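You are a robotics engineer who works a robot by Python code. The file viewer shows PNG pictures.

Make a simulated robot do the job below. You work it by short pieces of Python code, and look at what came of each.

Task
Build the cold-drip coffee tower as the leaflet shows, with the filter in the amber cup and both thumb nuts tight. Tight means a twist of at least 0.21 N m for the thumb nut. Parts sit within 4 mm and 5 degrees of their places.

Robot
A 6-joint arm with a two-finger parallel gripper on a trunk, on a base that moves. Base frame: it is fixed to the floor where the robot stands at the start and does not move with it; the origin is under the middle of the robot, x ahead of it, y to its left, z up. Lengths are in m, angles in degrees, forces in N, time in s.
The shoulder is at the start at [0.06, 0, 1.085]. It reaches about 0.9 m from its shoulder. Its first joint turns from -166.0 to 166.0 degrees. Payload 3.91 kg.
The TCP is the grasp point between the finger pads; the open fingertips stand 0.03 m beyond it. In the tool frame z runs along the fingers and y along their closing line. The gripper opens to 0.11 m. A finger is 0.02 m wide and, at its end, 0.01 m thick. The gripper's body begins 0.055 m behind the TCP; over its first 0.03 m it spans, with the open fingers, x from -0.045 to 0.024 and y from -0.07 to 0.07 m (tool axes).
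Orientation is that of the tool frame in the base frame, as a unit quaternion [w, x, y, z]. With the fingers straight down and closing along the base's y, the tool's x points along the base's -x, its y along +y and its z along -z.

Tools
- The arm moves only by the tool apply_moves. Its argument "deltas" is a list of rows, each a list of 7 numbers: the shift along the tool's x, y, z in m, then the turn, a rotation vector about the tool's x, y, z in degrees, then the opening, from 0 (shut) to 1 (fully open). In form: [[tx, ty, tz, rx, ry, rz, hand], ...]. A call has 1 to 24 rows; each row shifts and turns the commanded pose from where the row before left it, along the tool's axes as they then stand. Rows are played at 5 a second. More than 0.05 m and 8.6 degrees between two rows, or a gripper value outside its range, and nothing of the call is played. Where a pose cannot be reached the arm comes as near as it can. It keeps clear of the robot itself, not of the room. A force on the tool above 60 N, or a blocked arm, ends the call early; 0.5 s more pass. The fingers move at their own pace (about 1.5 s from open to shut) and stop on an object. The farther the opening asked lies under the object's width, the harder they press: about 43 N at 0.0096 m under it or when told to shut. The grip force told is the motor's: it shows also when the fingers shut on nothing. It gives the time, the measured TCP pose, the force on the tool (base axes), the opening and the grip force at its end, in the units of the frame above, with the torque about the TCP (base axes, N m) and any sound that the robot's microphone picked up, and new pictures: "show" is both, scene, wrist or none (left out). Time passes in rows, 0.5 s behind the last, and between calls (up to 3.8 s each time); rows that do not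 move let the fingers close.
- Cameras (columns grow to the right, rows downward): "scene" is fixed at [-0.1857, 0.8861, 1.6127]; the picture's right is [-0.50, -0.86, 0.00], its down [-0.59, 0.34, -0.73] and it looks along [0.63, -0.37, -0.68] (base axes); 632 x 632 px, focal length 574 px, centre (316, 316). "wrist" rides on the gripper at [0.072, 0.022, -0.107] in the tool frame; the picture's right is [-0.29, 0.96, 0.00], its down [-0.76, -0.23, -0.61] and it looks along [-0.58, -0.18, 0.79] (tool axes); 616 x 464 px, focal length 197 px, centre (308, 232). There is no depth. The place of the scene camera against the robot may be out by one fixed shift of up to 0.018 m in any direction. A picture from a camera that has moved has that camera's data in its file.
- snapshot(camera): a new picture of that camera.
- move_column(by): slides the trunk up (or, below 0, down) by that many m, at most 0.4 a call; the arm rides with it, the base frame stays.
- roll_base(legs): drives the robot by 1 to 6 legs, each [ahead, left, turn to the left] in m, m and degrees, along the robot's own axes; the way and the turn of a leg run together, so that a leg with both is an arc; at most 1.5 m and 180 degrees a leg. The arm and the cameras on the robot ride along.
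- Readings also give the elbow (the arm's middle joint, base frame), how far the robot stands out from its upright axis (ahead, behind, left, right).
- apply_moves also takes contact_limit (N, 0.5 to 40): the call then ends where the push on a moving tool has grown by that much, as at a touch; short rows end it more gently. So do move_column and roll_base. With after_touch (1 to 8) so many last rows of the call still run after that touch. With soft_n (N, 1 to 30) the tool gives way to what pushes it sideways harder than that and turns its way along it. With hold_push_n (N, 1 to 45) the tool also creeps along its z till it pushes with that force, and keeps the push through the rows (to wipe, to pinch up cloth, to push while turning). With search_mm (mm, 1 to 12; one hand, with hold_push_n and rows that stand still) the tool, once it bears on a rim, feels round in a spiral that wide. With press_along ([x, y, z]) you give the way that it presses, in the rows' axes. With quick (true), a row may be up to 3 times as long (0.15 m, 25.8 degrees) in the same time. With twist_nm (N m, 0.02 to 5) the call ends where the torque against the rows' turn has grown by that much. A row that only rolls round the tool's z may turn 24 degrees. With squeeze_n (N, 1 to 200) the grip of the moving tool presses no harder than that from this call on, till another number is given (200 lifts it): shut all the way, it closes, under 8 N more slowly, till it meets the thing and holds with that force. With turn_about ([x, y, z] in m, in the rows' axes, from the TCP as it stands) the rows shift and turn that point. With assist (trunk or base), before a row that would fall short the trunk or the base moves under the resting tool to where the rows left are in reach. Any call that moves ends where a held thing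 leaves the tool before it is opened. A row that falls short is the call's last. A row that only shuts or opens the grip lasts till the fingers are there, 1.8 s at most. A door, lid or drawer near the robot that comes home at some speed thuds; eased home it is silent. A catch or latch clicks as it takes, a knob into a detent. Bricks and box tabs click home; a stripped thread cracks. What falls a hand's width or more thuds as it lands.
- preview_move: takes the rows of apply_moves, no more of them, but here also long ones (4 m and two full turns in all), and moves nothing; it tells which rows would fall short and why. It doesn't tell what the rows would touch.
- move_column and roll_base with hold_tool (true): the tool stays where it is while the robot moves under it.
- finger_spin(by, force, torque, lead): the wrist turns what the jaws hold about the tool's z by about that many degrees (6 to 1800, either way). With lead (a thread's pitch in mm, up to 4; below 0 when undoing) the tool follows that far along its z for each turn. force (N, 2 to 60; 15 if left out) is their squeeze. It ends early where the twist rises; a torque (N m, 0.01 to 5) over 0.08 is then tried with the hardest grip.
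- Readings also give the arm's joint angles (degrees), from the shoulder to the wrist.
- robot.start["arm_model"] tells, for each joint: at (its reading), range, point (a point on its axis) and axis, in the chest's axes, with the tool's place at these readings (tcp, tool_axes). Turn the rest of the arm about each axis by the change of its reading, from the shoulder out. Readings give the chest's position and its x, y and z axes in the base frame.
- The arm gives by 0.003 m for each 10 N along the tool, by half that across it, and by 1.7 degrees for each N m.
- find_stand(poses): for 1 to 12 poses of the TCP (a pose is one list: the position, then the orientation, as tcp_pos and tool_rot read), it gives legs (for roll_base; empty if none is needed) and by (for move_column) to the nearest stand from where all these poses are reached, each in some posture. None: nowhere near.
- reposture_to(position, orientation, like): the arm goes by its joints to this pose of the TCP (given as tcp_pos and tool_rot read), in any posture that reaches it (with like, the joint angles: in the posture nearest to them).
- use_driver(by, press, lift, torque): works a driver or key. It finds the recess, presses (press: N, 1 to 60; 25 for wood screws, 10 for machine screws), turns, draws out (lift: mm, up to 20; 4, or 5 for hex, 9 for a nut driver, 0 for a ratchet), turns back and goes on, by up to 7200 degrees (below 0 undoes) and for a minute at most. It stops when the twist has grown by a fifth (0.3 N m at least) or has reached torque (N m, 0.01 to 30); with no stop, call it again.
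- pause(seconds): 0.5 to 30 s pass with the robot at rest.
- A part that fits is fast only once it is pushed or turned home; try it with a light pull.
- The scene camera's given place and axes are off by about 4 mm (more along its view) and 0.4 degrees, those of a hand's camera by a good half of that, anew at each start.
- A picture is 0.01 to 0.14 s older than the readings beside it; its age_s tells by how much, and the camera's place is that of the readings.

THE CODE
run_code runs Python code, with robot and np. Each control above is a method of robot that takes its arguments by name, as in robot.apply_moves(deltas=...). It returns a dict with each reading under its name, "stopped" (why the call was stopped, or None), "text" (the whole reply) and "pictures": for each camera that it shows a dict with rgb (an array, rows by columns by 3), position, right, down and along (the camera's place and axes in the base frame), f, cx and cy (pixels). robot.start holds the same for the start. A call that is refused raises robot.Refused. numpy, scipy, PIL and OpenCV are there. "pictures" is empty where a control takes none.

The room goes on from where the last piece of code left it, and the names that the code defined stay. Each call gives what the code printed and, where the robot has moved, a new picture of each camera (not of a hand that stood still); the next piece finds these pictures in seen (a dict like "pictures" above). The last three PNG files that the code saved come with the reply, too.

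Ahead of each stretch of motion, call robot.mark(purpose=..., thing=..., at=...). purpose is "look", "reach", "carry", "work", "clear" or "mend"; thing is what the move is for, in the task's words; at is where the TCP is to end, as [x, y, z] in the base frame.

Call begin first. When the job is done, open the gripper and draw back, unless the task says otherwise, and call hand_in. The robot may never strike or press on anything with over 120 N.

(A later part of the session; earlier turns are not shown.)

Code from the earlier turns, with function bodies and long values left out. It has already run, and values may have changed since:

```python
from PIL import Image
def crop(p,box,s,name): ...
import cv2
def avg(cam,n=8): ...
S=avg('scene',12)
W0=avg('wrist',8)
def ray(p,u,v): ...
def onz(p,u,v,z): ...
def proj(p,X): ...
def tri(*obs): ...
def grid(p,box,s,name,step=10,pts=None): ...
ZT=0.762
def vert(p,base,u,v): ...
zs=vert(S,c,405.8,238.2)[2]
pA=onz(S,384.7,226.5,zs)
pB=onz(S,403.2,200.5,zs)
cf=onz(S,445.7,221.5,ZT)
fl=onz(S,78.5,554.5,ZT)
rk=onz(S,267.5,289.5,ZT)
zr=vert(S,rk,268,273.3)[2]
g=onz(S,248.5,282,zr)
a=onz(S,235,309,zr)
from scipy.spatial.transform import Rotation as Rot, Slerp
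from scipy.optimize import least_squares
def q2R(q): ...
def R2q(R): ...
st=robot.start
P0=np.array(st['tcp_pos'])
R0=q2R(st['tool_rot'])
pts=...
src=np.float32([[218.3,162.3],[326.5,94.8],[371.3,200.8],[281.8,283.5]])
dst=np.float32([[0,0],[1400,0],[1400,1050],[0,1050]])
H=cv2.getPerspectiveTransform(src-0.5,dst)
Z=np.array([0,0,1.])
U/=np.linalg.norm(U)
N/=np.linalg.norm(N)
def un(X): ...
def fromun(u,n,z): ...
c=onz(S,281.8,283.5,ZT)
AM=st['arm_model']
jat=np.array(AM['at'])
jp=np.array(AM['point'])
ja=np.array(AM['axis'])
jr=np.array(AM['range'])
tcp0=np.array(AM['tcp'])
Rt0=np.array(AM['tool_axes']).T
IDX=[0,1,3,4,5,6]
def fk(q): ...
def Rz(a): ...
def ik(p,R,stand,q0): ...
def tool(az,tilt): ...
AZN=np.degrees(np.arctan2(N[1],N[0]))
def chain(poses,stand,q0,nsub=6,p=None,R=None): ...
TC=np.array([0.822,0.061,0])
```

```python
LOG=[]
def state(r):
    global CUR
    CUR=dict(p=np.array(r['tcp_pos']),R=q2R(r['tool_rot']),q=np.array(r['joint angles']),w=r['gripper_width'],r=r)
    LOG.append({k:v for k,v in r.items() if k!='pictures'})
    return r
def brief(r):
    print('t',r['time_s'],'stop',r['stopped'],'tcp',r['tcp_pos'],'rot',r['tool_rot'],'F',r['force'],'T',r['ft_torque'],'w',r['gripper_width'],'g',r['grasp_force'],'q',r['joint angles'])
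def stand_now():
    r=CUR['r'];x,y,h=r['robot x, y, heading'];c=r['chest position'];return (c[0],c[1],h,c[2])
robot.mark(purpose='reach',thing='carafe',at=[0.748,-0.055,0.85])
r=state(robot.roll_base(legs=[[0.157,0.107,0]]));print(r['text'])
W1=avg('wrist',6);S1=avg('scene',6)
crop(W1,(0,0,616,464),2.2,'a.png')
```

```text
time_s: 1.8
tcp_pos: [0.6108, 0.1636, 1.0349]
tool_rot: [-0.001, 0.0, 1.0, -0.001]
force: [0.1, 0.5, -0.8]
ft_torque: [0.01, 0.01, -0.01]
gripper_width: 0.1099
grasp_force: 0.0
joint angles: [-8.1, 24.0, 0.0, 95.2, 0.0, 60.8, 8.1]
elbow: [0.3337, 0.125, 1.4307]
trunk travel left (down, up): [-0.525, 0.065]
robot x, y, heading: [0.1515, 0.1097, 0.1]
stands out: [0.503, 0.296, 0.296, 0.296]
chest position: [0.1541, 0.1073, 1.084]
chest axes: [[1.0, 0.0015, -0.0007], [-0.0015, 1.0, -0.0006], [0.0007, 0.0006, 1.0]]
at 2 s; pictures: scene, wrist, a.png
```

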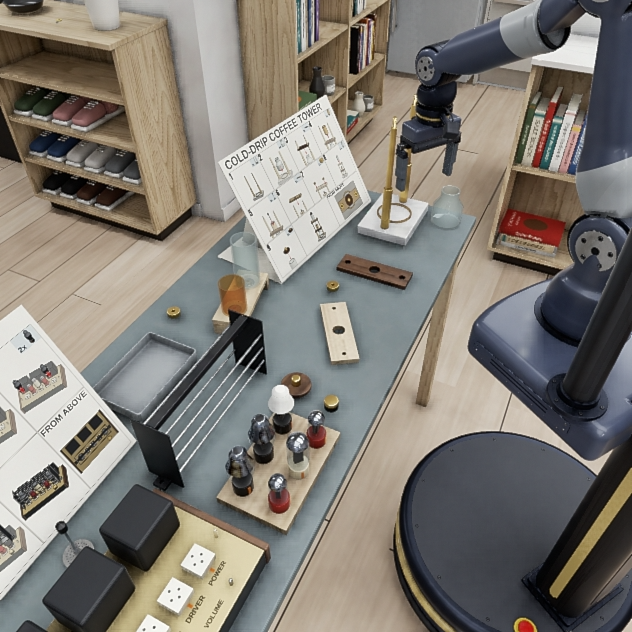

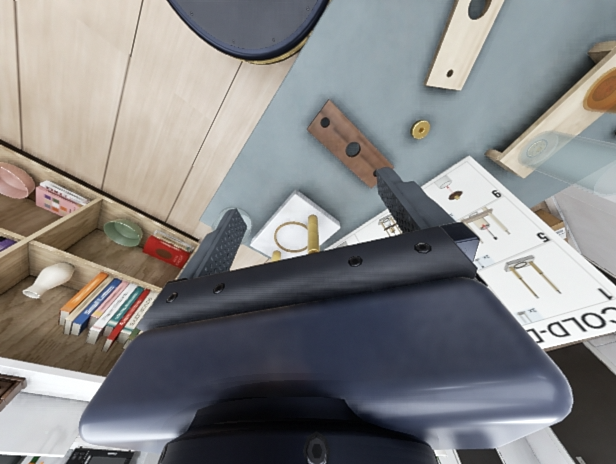

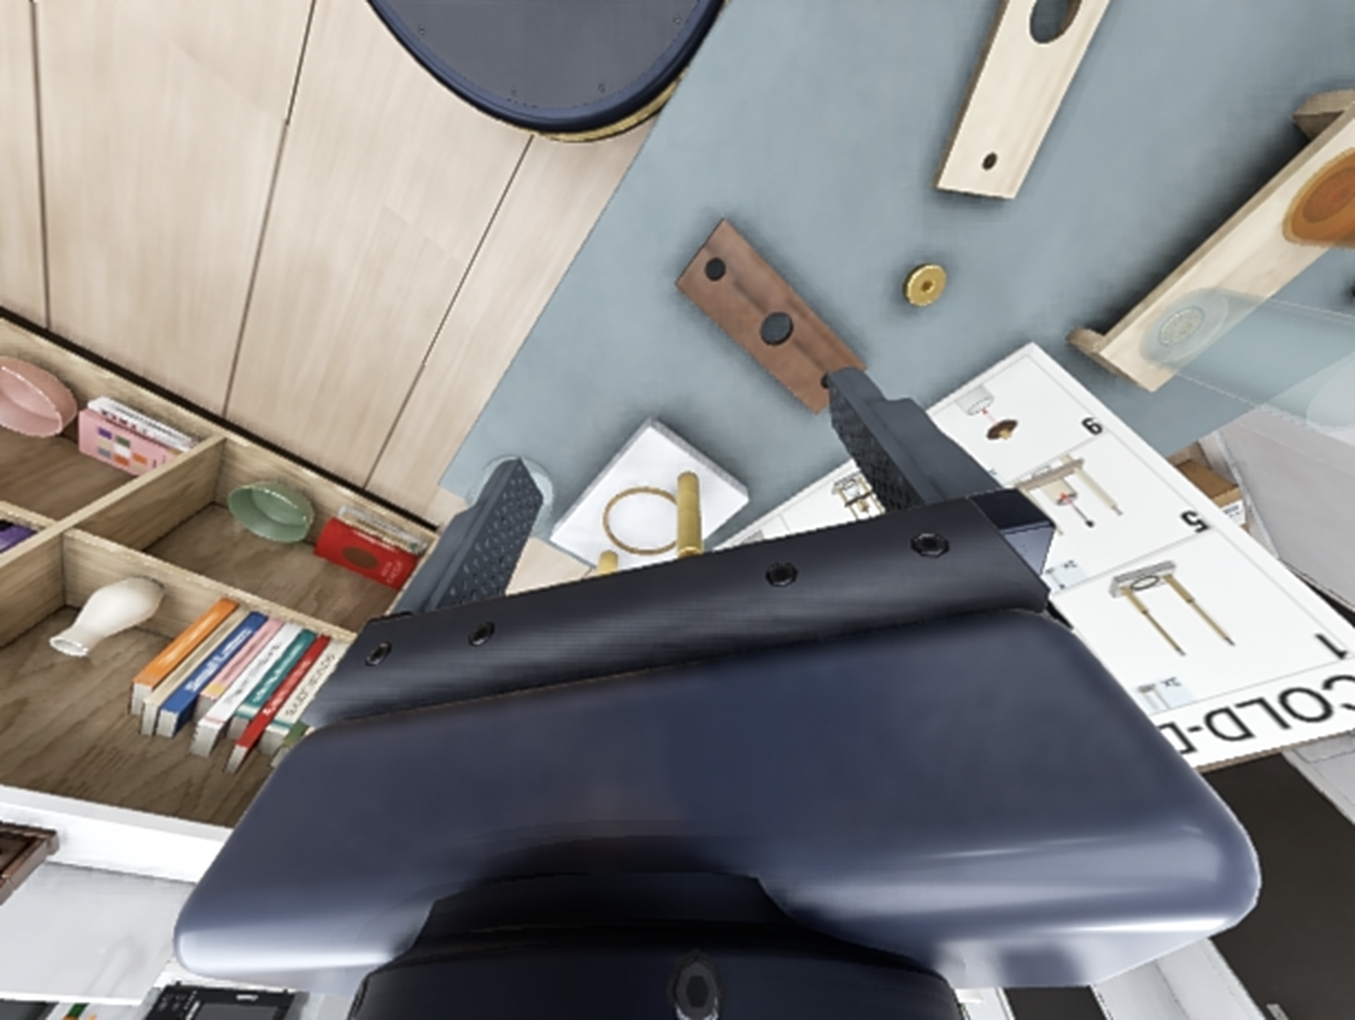

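```python
print(tri((S,402,277.2),(W1,715/2.2,268/2.2)),tri((S,374.5,269.3),(W1,776.5/2.2,328/2.2)),tri((S,405.8,238.2),(W1,648/2.2,424/2.2)),tri((S,394.3,212.8),(W1,642/2.2,521/2.2)))
print(tri((W0,502,155.4),(W1,989.5/2.2,160.5/2.2)),tri((W0,472.3,193.3),(W1,927/2.2,286/2.2)))
from scipy.ndimage import gaussian_filter1d
def plan(wps,v=0.036,w=7.0,p=None,R=None,g=None,smooth=0.8,nmin=2):
    """wps: list of (p,R,opening in m or None). Smooth path with eased ends; returns poses"""
    p=CUR['p'] if p is None else p;R=CUR['R'] if R is None else R;g=GRIP if g is None else g
    Ps=[np.array(p,float)];Rs=[R];G=[g];T=[0]
    for a,b,c in wps:
        d=max(np.linalg.norm(np.array(a)-Ps[-1])/v,np.degrees(Rot.from_matrix(Rs[-1].T@b).magnitude())/w,1e-3)
        T.append(T[-1]+d);Ps.append(np.array(a,float));Rs.append(b);G.append(G[-1] if c is None else c)
    T=np.array(T);n=max(nmin,int(np.ceil(T[-1])));K=10
    pad=int(np.ceil(1.5*smooth));tt=np.arange(-(pad+4)*K,(n+pad+4)*K+1)/K
    s=np.clip(tt/n,0,1)*T[-1]
    P=np.stack([np.interp(s,T,np.array(Ps)[:,i]) for i in range(3)],1)
    Q=Slerp(T,Rot.from_matrix(Rs))(s).as_quat()
    for i in range(1,len(Q)):
        if Q[i]@Q[i-1]<0: Q[i]*=-1
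    Gs=np.interp(s,T,G)
    if smooth>0: P=gaussian_filter1d(P,smooth*K,axis=0,mode='nearest');Q=gaussian_filter1d(Q,smooth*K,axis=0,mode='nearest')
    out=[]
    e=1 if smooth>0 else 0
    for k in range(1-e,n+1+e):
        i=(k+pad+4)*K; out.append((P[i],Rot.from_quat(Q[i]).as_matrix(),Gs[i]))
    out[-1]=(Ps[-1],Rs[-1],G[-1])
    return out
def torows(poses,p=None,R=None):
    p=CUR['p'] if p is None else p;R=CUR['R'] if R is None else R;rows=[]
    for a,b,g in poses:
        rows.append([float(x) for x in np.r_[R.T@(a-p),Rot.from_matrix(R.T@b).as_rotvec(degrees=True),np.clip(g/0.11,0,1)]]);p,R=a,b
    return rows
def sim(poses,q0=None,stand=None,every=2):
    q=CUR['q'] if q0 is None else np.array(q0,float);stand=stand or stand_now()
    for i,(a,b,g) in enumerate(poses):
        qn,e=ik(a,b,stand,q);d=np.abs(qn-q).max();q=qn
        bad=e>1e-3 or (q<jr[:,0]-1e-6).any() or (q>jr[:,1]+1e-6).any()
        if i%every==0 or bad or i==len(poses)-1: print(i,un(a).round(3),q.round(0),'step',round(d),'BAD' if bad else '')
    return q
def run(poses,**kw):
    global GRIP
    rows=torows(poses)
    for i in range(0,len(rows),24):
        r=state(robot.apply_moves(deltas=rows[i:i+24],**kw));brief(r)
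        if r['stopped']: print(r['text']);break
    GRIP=poses[-1][2]
    print('err mm',((CUR['p']-poses[-1][0])*1000).round(1),'deg',Rot.from_matrix(CUR['R']@poses[-1][1].T).as_rotvec(degrees=True).round(2))
    return r
GRIP=0.11
CF=np.array([0.747,-0.056,0.85])
Rc=tool(AZN,68)
pre=CF-Rc[:,2]*0.10+Z*0.02
ps=plan([(fromun(-0.36,0.53,0.99),tool(AZN+65,22),0.09),(pre,Rc,0.075)],w=7.6)
print(len(ps));sim(ps);print(robot.preview_move(deltas=torows(ps)[:24])['text'])
```

```text
(array([0.5972, 0.1992, 0.7815]), array([0.0021, 0.0021])) (array([0.6532, 0.2363, 0.7802]), array([0.0029, 0.0029])) (array([0.6942, 0.1163, 0.8004]), array([0.004, 0.004])) (array([0.7956, 0.0757, 0.801 ]), array([0.0058, 0.0058]))
(array([0.589 , 0.3854, 0.7733]), array([0.0013, 0.0013])) (array([0.6567, 0.3492, 0.7725]), array([0.0017, 0.0017]))
24
0 [-0.211  0.596  1.034] [-7. 25.  0. 94.  0. 62.  9.] step 1 
2 [-0.234  0.586  1.027] [-2. 27.  0. 93.  3. 63. 15.] step 3 
4 [-0.261  0.574  1.019] [ 3. 29.  0. 91.  7. 65. 22.] step 3 
6 [-0.288  0.562  1.011] [ 9. 32.  0. 89. 11. 67. 29.] step 4 
8 [-0.315  0.55   1.003] [14. 35.  0. 87. 14. 69. 36.] step 4 
10 [-0.342  0.538  0.995] [20. 37.  0. 84. 17. 70. 44.] step 4 
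12 [-0.366  0.528  0.985] [25. 40.  0. 83. 24. 70. 48.] step 4 
14 [-0.386  0.521  0.969] [31. 43.  0. 85. 35. 67. 46.] step 6 
16 [-0.406  0.514  0.954] [36. 47.  0. 86. 47. 65. 43.] step 6 
18 [-0.426  0.508  0.938] [41. 51.  0. 88. 60. 64. 39.] step 6 
20 [-0.446  0.501  0.923] [45. 55.  0. 89. 73. 65. 35.] step 7 
22 [-0.462  0.495  0.91 ] [47. 59.  0. 90. 84. 66. 32.] step 5 
23 [-0.465  0.494  0.907] [47. 60.  0. 91. 86. 67. 32.] step 2 
every row is in reach
at 2 s; pictures: scene, wrist
```

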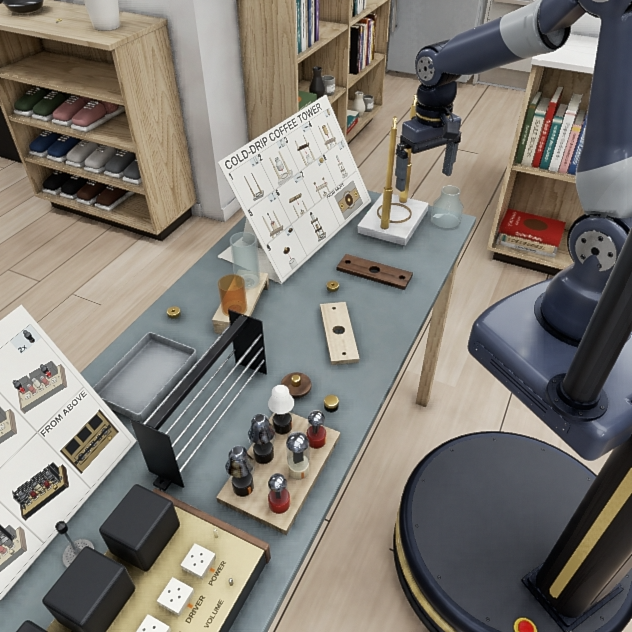

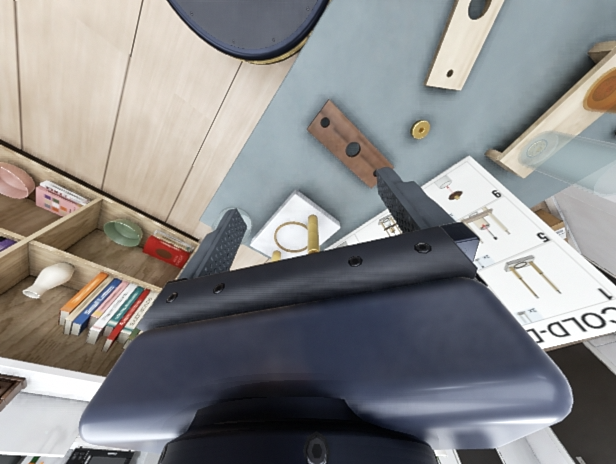

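```python
robot.mark(purpose='reach',thing='carafe',at=CF.tolist())
run(ps)
W2=avg('wrist',6);S2=avg('scene',4)
crop(W2,(100,0,520,330),3.4,'a.png')
```

```text
t 7.8 stop None tcp [0.6705, -0.1076, 0.9057] rot [-0.165, 0.792, 0.242, 0.535] F [-0.2, 0.6, 1.0] T [0.02, 0.01, -0.04] w 0.0743 g 0.1 q [47.2, 60.2, 0.0, 90.9, 86.5, 66.8, 31.4]
err mm [ 0.3  0.4 -1.8] deg [ 0.18 -0.02 -0.04]
at 8 s; pictures: scene, wrist, a.png
```

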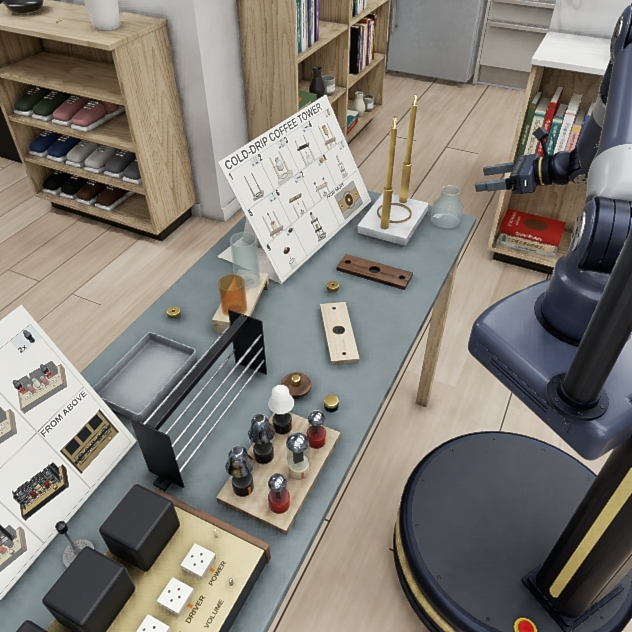

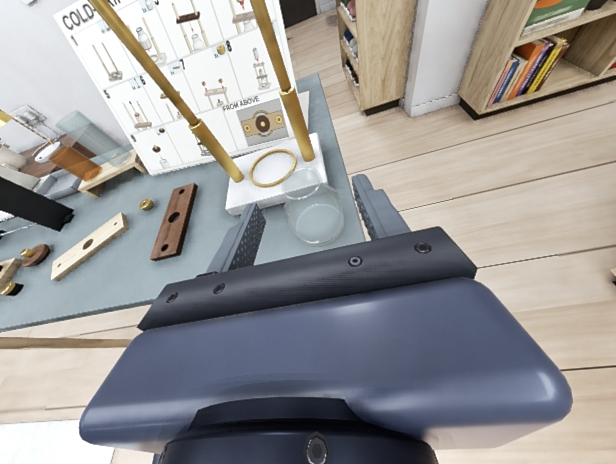

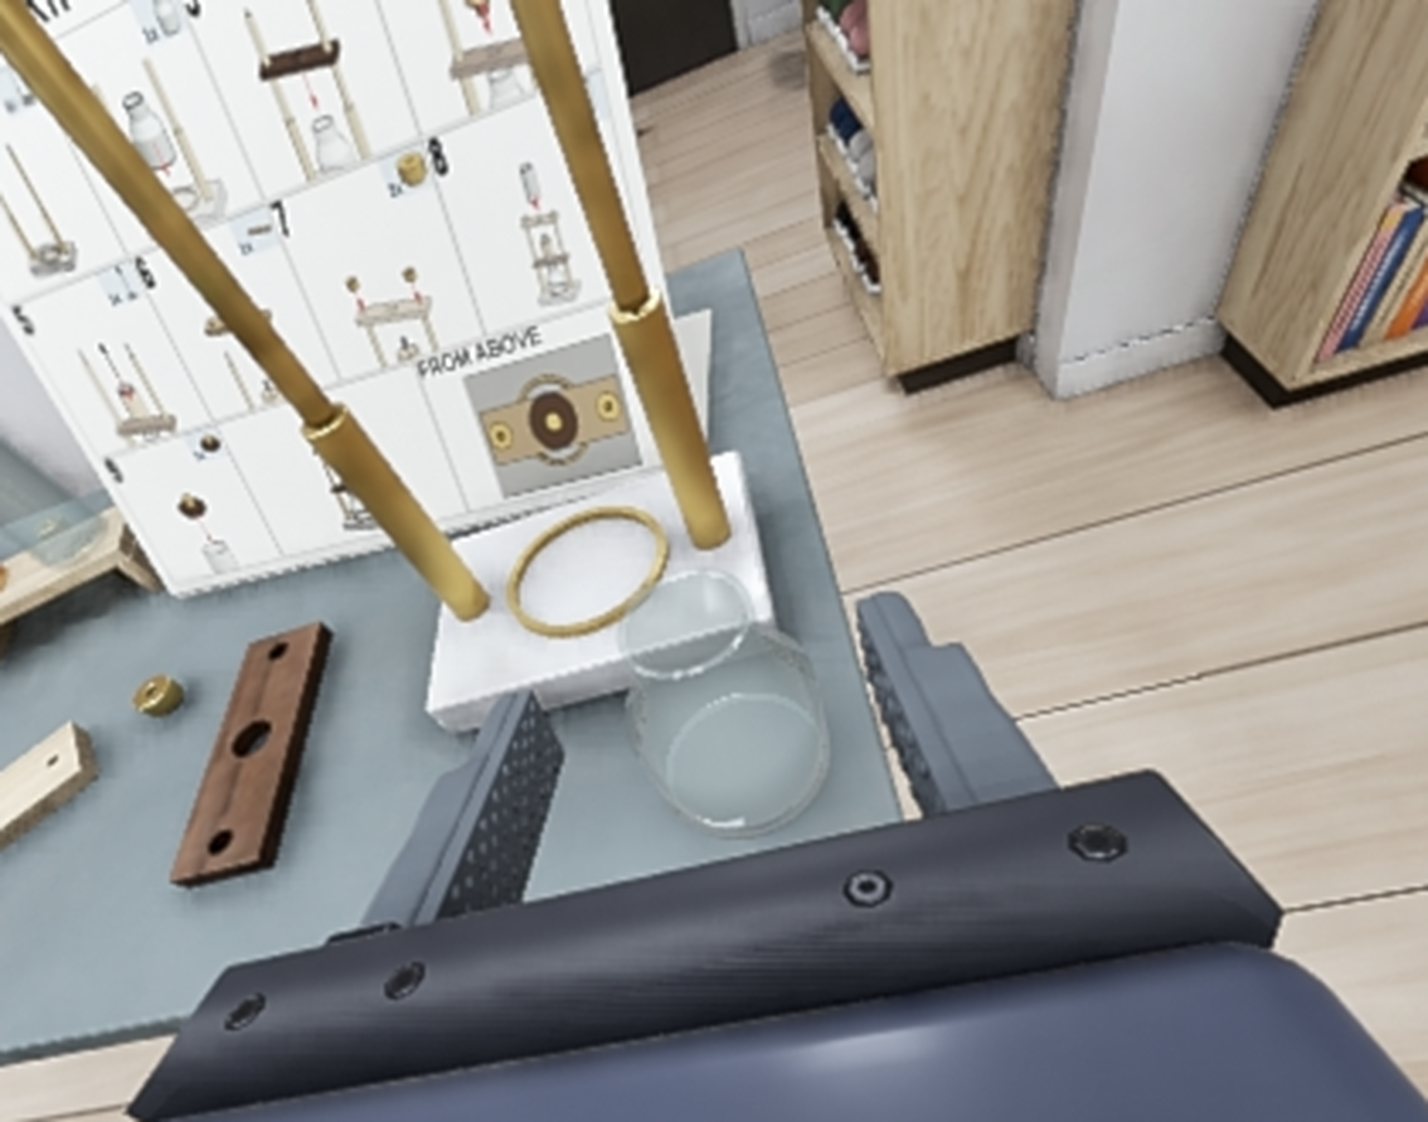

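```python
grid(W2,(185,80,355,255),7,'a.png')
grid(W2,(45,165,205,290),8,'b.png')
grid(W1,(240,50,490,270),5.5,'c.png')
```

```text
at 8 s; pictures: a.png, b.png, c.png
```

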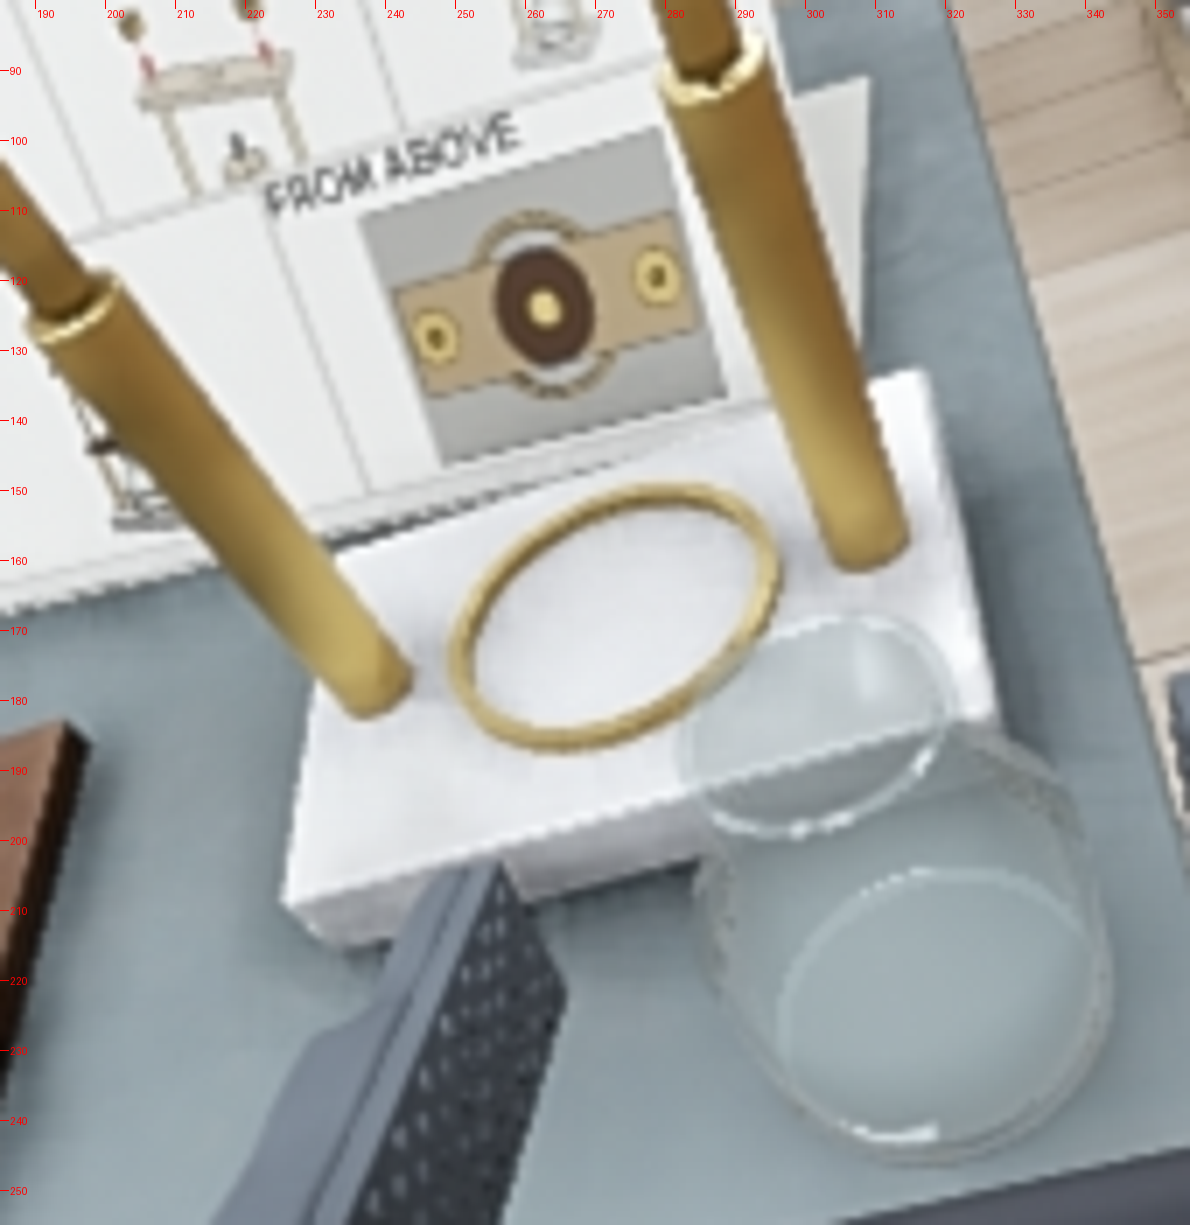

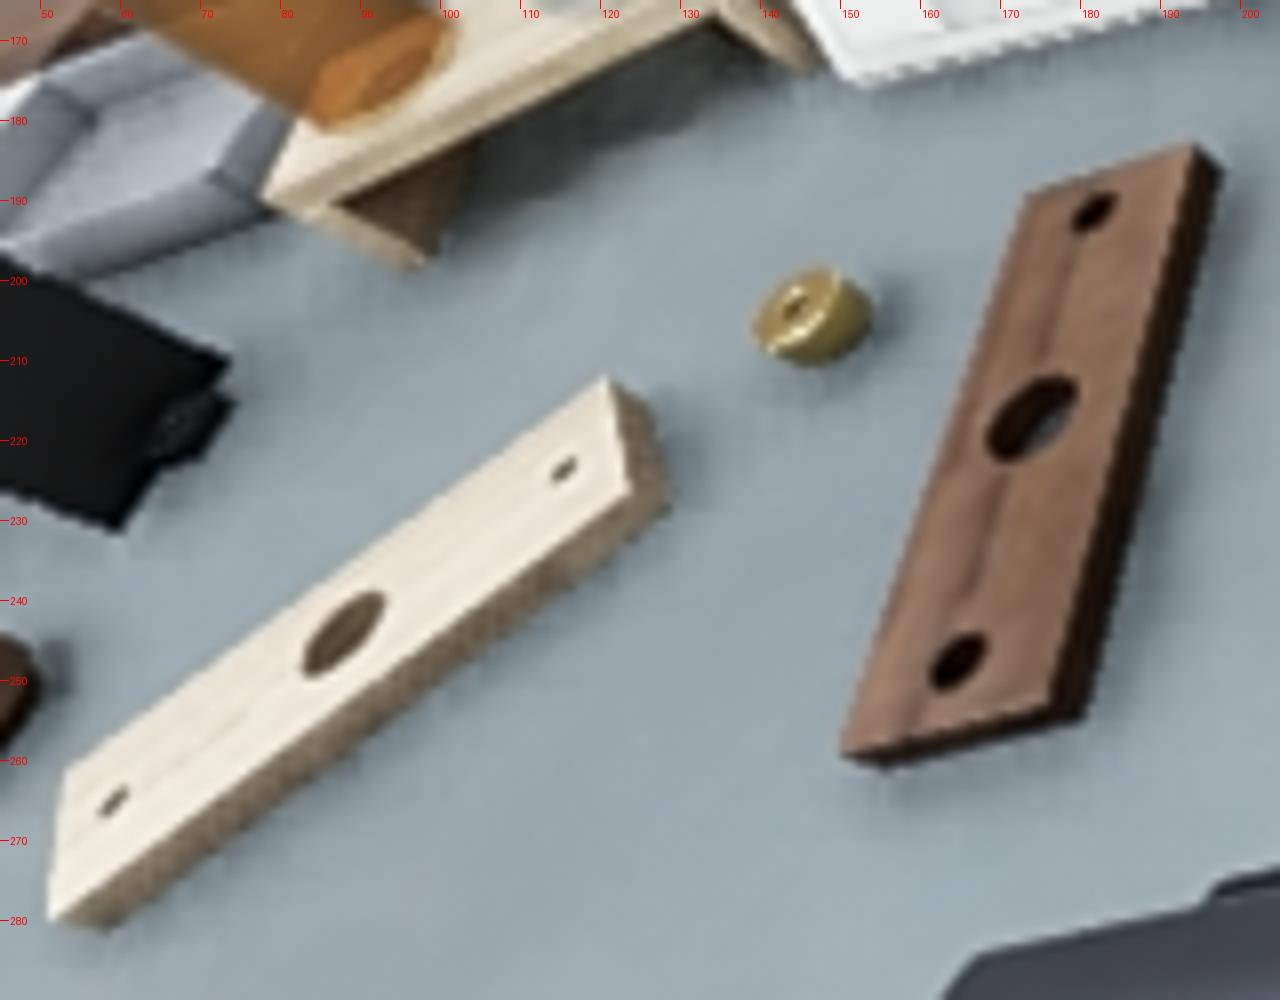

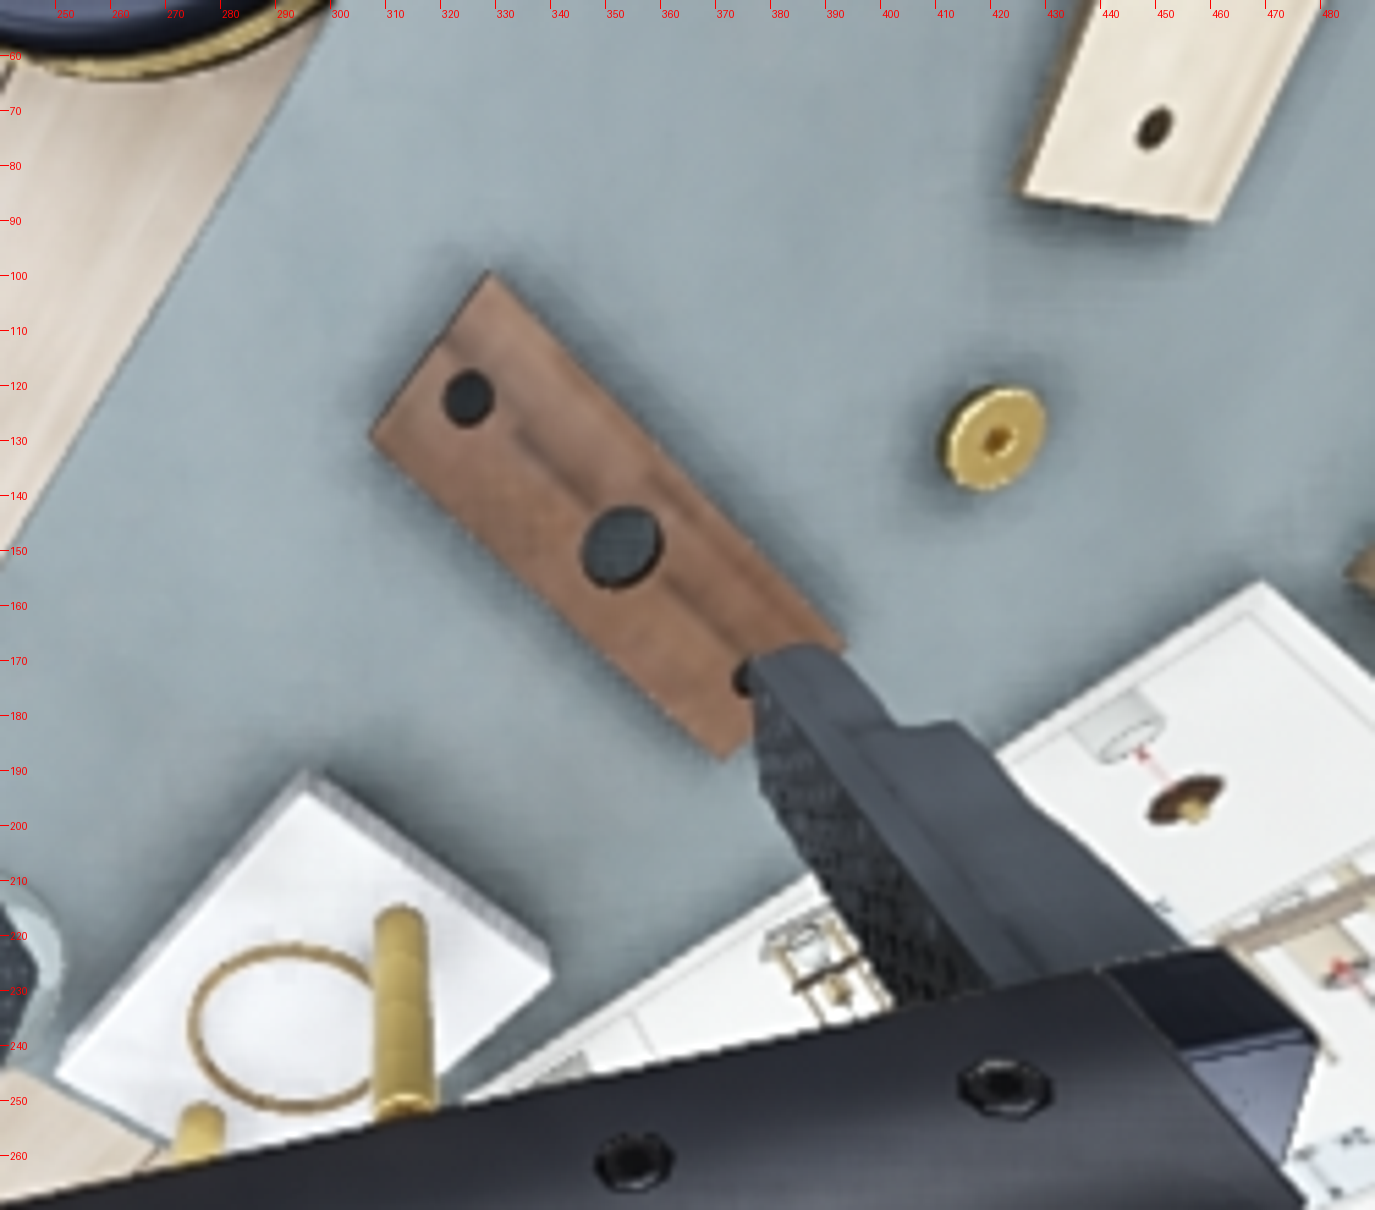

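```python
PIC=dict(S=S,W0=W0,W1=W1,W2=W2)
def px(box,s,x,y): return (box[0]+x/s,box[1]+y/s)
a=lambda x,y:px((185,80),7,x,y); b=lambda x,y:px((45,165),8,x,y); c=lambda x,y:px((240,50),5.5,x,y)
OBS=[]
def add(n,**kw):
    for k,v in kw.items(): OBS.append((n,k,v[0],v[1]))
add('L1',S=(344.1,353.4),W0=(570.6,56.6),W2=b(114,802))
add('L2',S=(338.8,329.9),W0=(531.7,112.3),W2=b(344,633))
add('L3',S=(334,308),W0=(502,155.4),W1=c(1154.5,129),W2=b(564.5,468))
add('Lc1',S=(346,301.8),W0=(340+497/3.5,571/3.5),W1=c(1022,194),W2=b(630,490))
add('Lc2',S=(320,304),W0=(340+593/3.5,582/3.5),W1=c(1215,222),W2=b(607,374))
add('Lc3',S=(359.5,358.8),W0=(340+780/3.5,128/3.5),W2=b(47,920))
add('Lc4',S=(331,361.2),W0=(340+910/3.5,152/3.5),W2=b(65,770))
add('nut1',S=(332.8,284.7),W0=(472.3,193.3),W1=c(997,439),W2=b(795,307))
add('D1',S=(402,277.2),W1=c(468.5,398),W2=b(959,661))
add('D2',S=(374.5,269.3),W1=c(622,547),W2=b(1032,419))
add('D3',S=(347.8,261.7),W2=b(1094,210))
add('Dc1',S=(405.3,286.6),W1=c(490,269),W2=b(839,753))
add('Dc2',S=(412.8,272.4),W1=c(370,436),W2=b(1046,702))
add('Dc3',S=(345.5,253.5),W1=c(722,762),W2=b(1195,142))
add('M1',S=(405.8,238.2),W1=c(306,793),W2=a(279,905))
add('M1b',S=(405,245.5),W1=c(309,767),W2=a(338,953))
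add('M2',S=(428.3,203),W1=c(55,1074),W2=a(1000,715))
add('M3',S=(357.8,226),W1=c(553,976))
add('collA',S=(388.2,188.7),W2=a(73,305))
add('collB',S=(407.6,163.6),W2=a(712,65))
add('lf',S=(281.8,283.5),W0=(340+592/3.5,733/3.5),W1=c(1263,578),W2=b(853,88))
add('lidpic',S=(286.7,250.3),W0=(340+551/3.5,851/3.5),W1=c(1186,799),W2=(100+192/3.4,506/3.4))
add('fa',S=(349.2,199.8),W2=a(545,307))
def camR(p): return np.stack([p['right'],p['down'],p['along']],1)
def orth(R): u,_,v=np.linalg.svd(R);return u@v
def adj(p,t,r,local):
    R=orth(camR(p));q=dict(p)
    if local: q['position']=p['position']+R@t;R=R@Rot.from_rotvec(r).as_matrix()
    else: q['position']=p['position']+t;R=Rot.from_rotvec(r).as_matrix()@R
    q['right'],q['down'],q['along']=R.T;return q
def bundle(verbose=True,sp=0.0005,sr=0.1):
    global CAL,PT,CP
    names=sorted({o[0] for o in OBS});pics=[k for k in PIC if k!='S']
    X0=[tri(*[(PIC[o[1]],o[2],o[3]) for o in OBS if o[0]==n])[0] for n in names]
    def cams(x):
        C={'S':adj(S,x[:3],x[3:6],False)}
        for i,k in enumerate(pics): C[k]=adj(adj(PIC[k],x[6:9],x[9:12],True),x[12+6*i:15+6*i],x[15+6*i:18+6*i],False)
        return C
    m=12+6*len(pics)
    sig=np.r_[[0.01]*3,[np.radians(.4)]*3,[0.002]*3,[np.radians(.25)]*3,([sp]*3+[np.radians(sr)]*3)*len(pics)]
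    def f(x):
        C=cams(x);X=x[m:].reshape(-1,3)
        return np.r_[np.concatenate([(proj(C[o[1]],X[names.index(o[0])])-o[2:4])/0.3 for o in OBS]),x[:m]/sig]
    r=least_squares(f,np.r_[np.zeros(m),np.ravel(X0)],loss='soft_l1',f_scale=2,x_scale=0.01)
    x=r.x;CAL=x[:12];CP=cams(x);PT=dict(zip(names,x[m:].reshape(-1,3)))
    cov=np.sqrt(np.diag(np.linalg.inv(r.jac.T@r.jac)))
    print('scene',x[:3]*1000,np.degrees(x[3:6]),'wrist',x[6:9]*1000,np.degrees(x[9:12]),'sd',cov[6:9]*1000)
    e=r.fun[:2*len(OBS)].reshape(-1,2)*0.3;print('rms',np.sqrt((e**2).mean()),[(o[0],o[1],ee.round(1)) for o,ee in zip(OBS,e) if np.abs(ee).max()>0.7])
    if verbose:
        for i,k in enumerate(pics): print(k,(x[12+6*i:15+6*i]*1000).round(2),np.degrees(x[15+6*i:18+6*i]).round(2))
        for i,n in enumerate(names): print(n,PT[n],un(PT[n]),(cov[m+3*i:m+3*i+3]*1000).round(1))
bundle()
def cw(p): return adj(p,CAL[6:9],CAL[9:12],True)
def cs(p): return adj(p,CAL[:3],CAL[3:6],False)
```

```text
scene [-1.3088  0.5131 -6.2197] [ 0.2576 -0.1479 -0.2164] wrist [ 1.9197  1.3824 -0.6331] [-0.0464  0.1459 -0.3077] sd [1.16   1.0108 1.9182]
rms 0.162047579602464 []
W0 [-0.03  0.25 -0.06] [0.06 0.03 0.06]
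W1 [ 0.03 -0.2   0.13] [-0.02 -0.   -0.09]
W2 [-0.   -0.05 -0.06] [-0.06 -0.    0.07]
D1 [0.5998 0.1993 0.7714] [-0.1714  0.6084  0.7714] [1.5 1.4 2.4]
D2 [0.6557 0.2372 0.7716] [-0.1714  0.6759  0.7716] [1.7 1.5 2.4]
D3 [0.7124 0.2753 0.7722] [-0.1717  0.7442  0.7722] [1.9 1.8 2.5]
Dc1 [0.5703 0.2128 0.7706] [-0.1437  0.5915  0.7706] [1.4 1.5 2.4]
Dc2 [0.6015 0.1675 0.7709] [-0.1988  0.5919  0.7709] [1.4 1.3 2.4]
Dc3 [0.7418 0.2616 0.7715] [-0.1995  0.7608  0.7715] [2.  1.7 2.5]
L1 [0.4649 0.4433 0.7714] [0.1062 0.6335 0.7714] [1.7 2.5 2.6]
L2 [0.5274 0.4163 0.7713] [0.0489 0.6701 0.7713] [1.7 2.4 2.6]
L3 [0.5901 0.3894 0.7716] [-0.0086  0.7069  0.7716] [1.8 2.2 2.6]
Lc1 [0.5945 0.3565 0.7718] [-0.0383  0.6921  0.7718] [1.7 2.1 2.5]
Lc2 [0.6167 0.4085 0.7716] [-0.0077  0.7397  0.7716] [1.8 2.3 2.6]
Lc3 [0.4381 0.4243 0.7707] [0.1055 0.6007 0.7707] [1.7 2.4 2.6]
Lc4 [0.4607 0.4761 0.7709] [0.1357 0.6485 0.7709] [1.8 2.7 2.7]
M1 [0.7022 0.1133 0.787 ] [-0.3001  0.6449  0.787 ] [1.7 1.1 2.3]
M1b [0.7031 0.1127 0.7641] [-0.3011  0.6453  0.7641] [1.7 1.1 2.4]
M2 [ 0.8018 -0.0367  0.7846] [-0.4802  0.6432  0.7846] [2.2 0.9 2.5]
M3 [0.8101 0.183  0.7847] [-0.3028  0.7733  0.7847] [2.6 1.5 2.9]
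collA [0.7674 0.1304 0.897 ] [-0.3225  0.7085  0.897 ] [2.  1.4 2. ]
collB [0.8417 0.0168 0.8976] [-0.4583  0.7063  0.8976] [2.5 1.2 2. ]
fa [0.898  0.1526 0.805 ] [-0.3773  0.829   0.805 ] [2.7 1.6 2.4]
lf [0.7296 0.4441 0.764 ] [-0.0416  0.8531  0.764 ] [2.2 2.6 2.7]
lidpic [0.7786 0.4018 0.811 ] [-0.1041  0.87    0.811 ] [2.4 2.4 2.5]
nut1 [0.6561 0.3515 0.7742] [-0.077   0.7403  0.7742] [1.8 2.1 2.5]
at 8 s; pictures: none, as the robot has not moved
```

```python
def circ(c,r,z,n=720): t=np.linspace(0,2*np.pi,n,endpoint=False);return np.stack([c[0]+r*np.cos(t),c[1]+r*np.sin(t),np.full(n,z)],1)
def fitcirc(views,x0,z=None,r=None):
    def f(x):
        zz=x[2] if z is None else z; rr=x[3] if r is None else r; out=[]
        for p,pts in views:
            for u,v in pts:
                X=onz(p,u,v,zz);d=X[:2]-x[:2];e=np.linalg.norm(d)-rr
                Y=np.r_[x[:2]+d/np.linalg.norm(d)*rr,zz];t=np.r_[-d[1],d[0],0]/np.linalg.norm(d)
                a0=proj(p,Y);tt=proj(p,Y+1e-4*t)-a0;tt/=np.linalg.norm(tt)
                out.append(tt[0]*(v-a0[1])-tt[1]*(u-a0[0]))
        return np.r_[out,(x[2]-x0[2])*1e-3,(x[3]-x0[3])*1e-3]
    s=least_squares(f,x0,x_scale=0.01,loss='soft_l1',f_scale=0.5);x=s.x.copy()
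    if z is not None:x[2]=z
    if r is not None:x[3]=r
    print('circle',x,'un',un(x[:3]),'rms',np.sqrt((s.fun**2).mean()).round(2));return x
sa=lambda x,y:px((345,85),7,x,y)
rim=fitcirc([(CP['W2'],[a(*q) for q in [(850,617),(905,635),(945,690),(935,760),(880,808),(800,832),(720,820),(683,775),(690,710),(740,655)]]),(CP['S'],[sa(*q) for q in [(735,702),(790,715),(803,740),(790,763),(750,772),(700,760),(680,735),(692,712)]])],[0.74,-0.05,0.85,0.023])
bot=fitcirc([(CP['W2'],[a(*q) for q in [(940,870),(1040,890),(1095,960),(1085,1050),(1020,1120),(900,1138),(810,1095),(782,1020),(815,935),(870,888)]])],[0.74,-0.05,0.765,0.035],z=0.764)
ring=fitcirc([(CP['W2'],[a(*q) for q in [(660,494),(740,510),(770,570),(745,640),(680,708),(560,742),(480,715),(458,655),(490,580),(570,520)]]),(CP['W1'],[c(*q) for q in [(290,948),(220,972),(194,1030),(220,1083),(295,1107),(355,1093),(350,962)]]),(CP['S'],[sa(*q) for q in [(345,831),(420,846),(461,900),(430,945),(355,960),(250,923),(229,885),(255,850)]])],[0.81,0.07,0.787,0.043])
prof=[(0.0385,0.761),(0.039,0.80),(0.036,0.815),(0.0235,0.84),(0.0235,rim[2])]
P=np.concatenate([circ(rim,r,z,60) for r,z in prof])
grid(CP['S'],(420,175,480,240),14,'a.png',pts=proj(CP['S'],P))
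def fingers(w): return np.array([CUR['p']+CUR['R']@np.array([x,s*w/2,z]) for s in(-1,1) for x in(-.01,.01) for z in np.linspace(-0.02,0.03,11)])
grid(CP['W2'],(215,155,415,265),7,'b.png',pts=proj(CP['W2'],np.r_[P,fingers(CUR['w'])]))
```

```text
circle [ 0.7382 -0.0462  0.8538  0.0228] un [-0.4523  0.5852  0.8538] rms 0.36
circle [ 0.7402 -0.0458  0.764   0.0351] un [-0.4531  0.5871  0.764 ] rms 0.38
circle [0.8045 0.0739 0.791  0.0429] un [-0.3901  0.7075  0.791 ] rms 0.27
at 8 s; pictures: a.png, b.png
```

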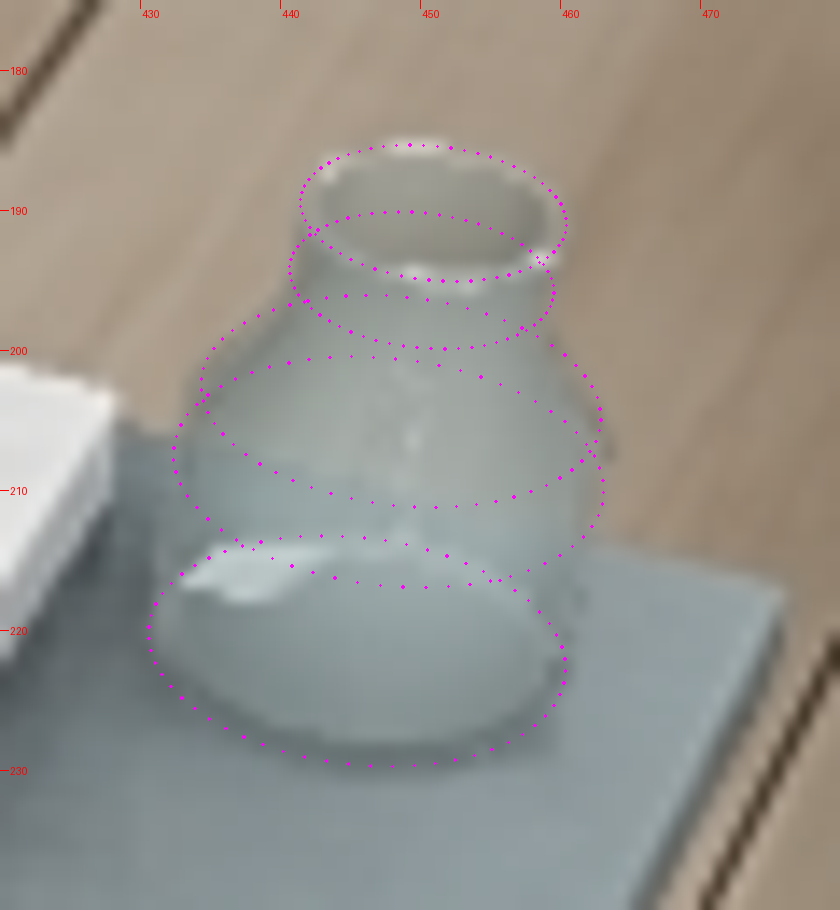

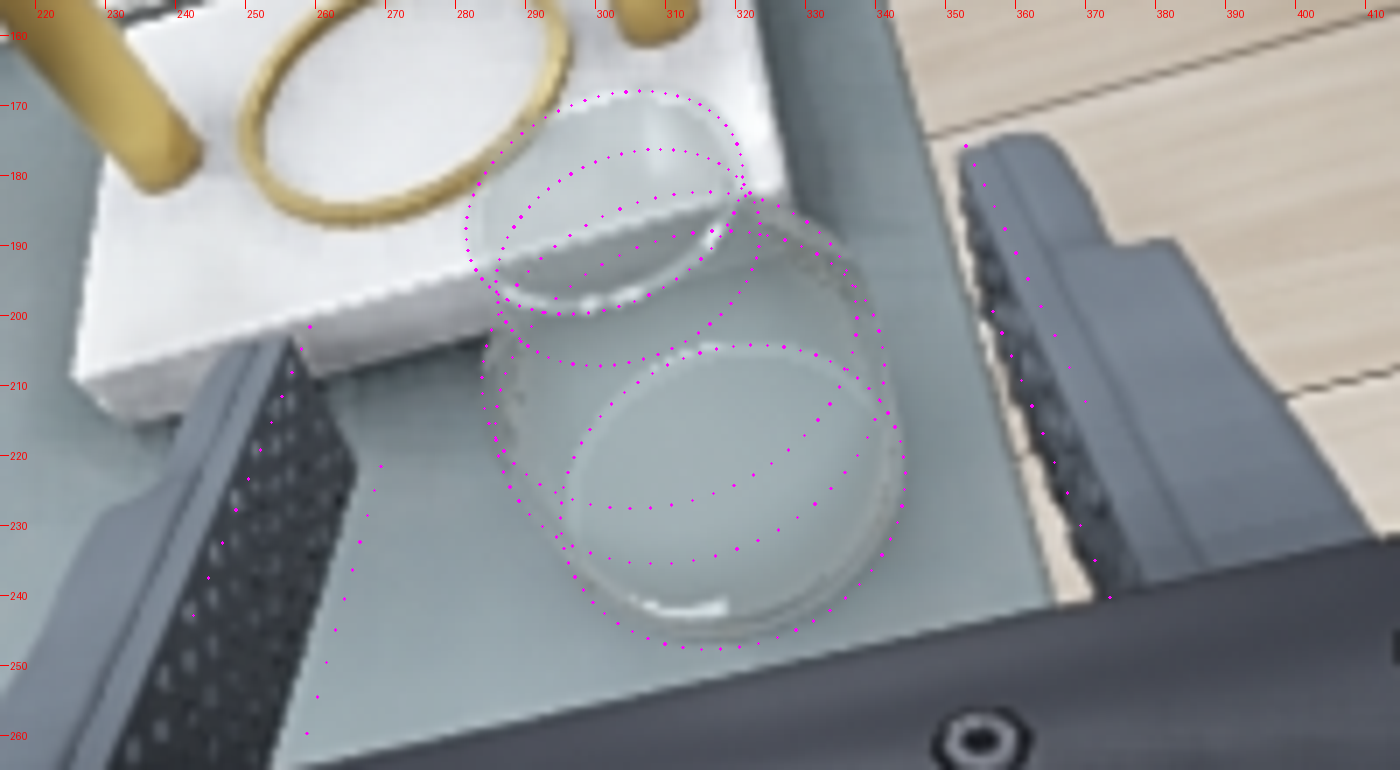

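```python
def clean(p,box,s):
    im=Image.fromarray(p['rgb']).crop(box); return im.resize((int(im.width*s),int(im.height*s)),Image.BICUBIC)
im=Image.new('RGB',(1200,1200))
im.paste(clean(W0,(215,195,265,245),12),(0,0));im.paste(clean(W0,(360,155,410,205),12),(600,0))
im.paste(clean(W2,(230,190,280,240),12),(0,600));im.paste(clean(W2,(335,160,385,210),12),(600,600));im.save('a.png')
for k,i in (('W0',None),('W2',-1)):
    r=st if i is None else LOG[i];R=q2R(r['tool_rot']);print(R.T@(PIC[k]['position']-r['tcp_pos']),R.T@camR(PIC[k]))
```

```text
[ 0.073   0.0223 -0.1079] [[-0.2906 -0.7595 -0.5822]
 [ 0.9569 -0.2303 -0.1771]
 [ 0.0005 -0.6084  0.7936]]
[ 0.0731  0.02   -0.1071] [[-0.2922 -0.7596 -0.5811]
 [ 0.9563 -0.2324 -0.1771]
 [-0.0006 -0.6074  0.7943]]
at 8 s; pictures: a.png
```

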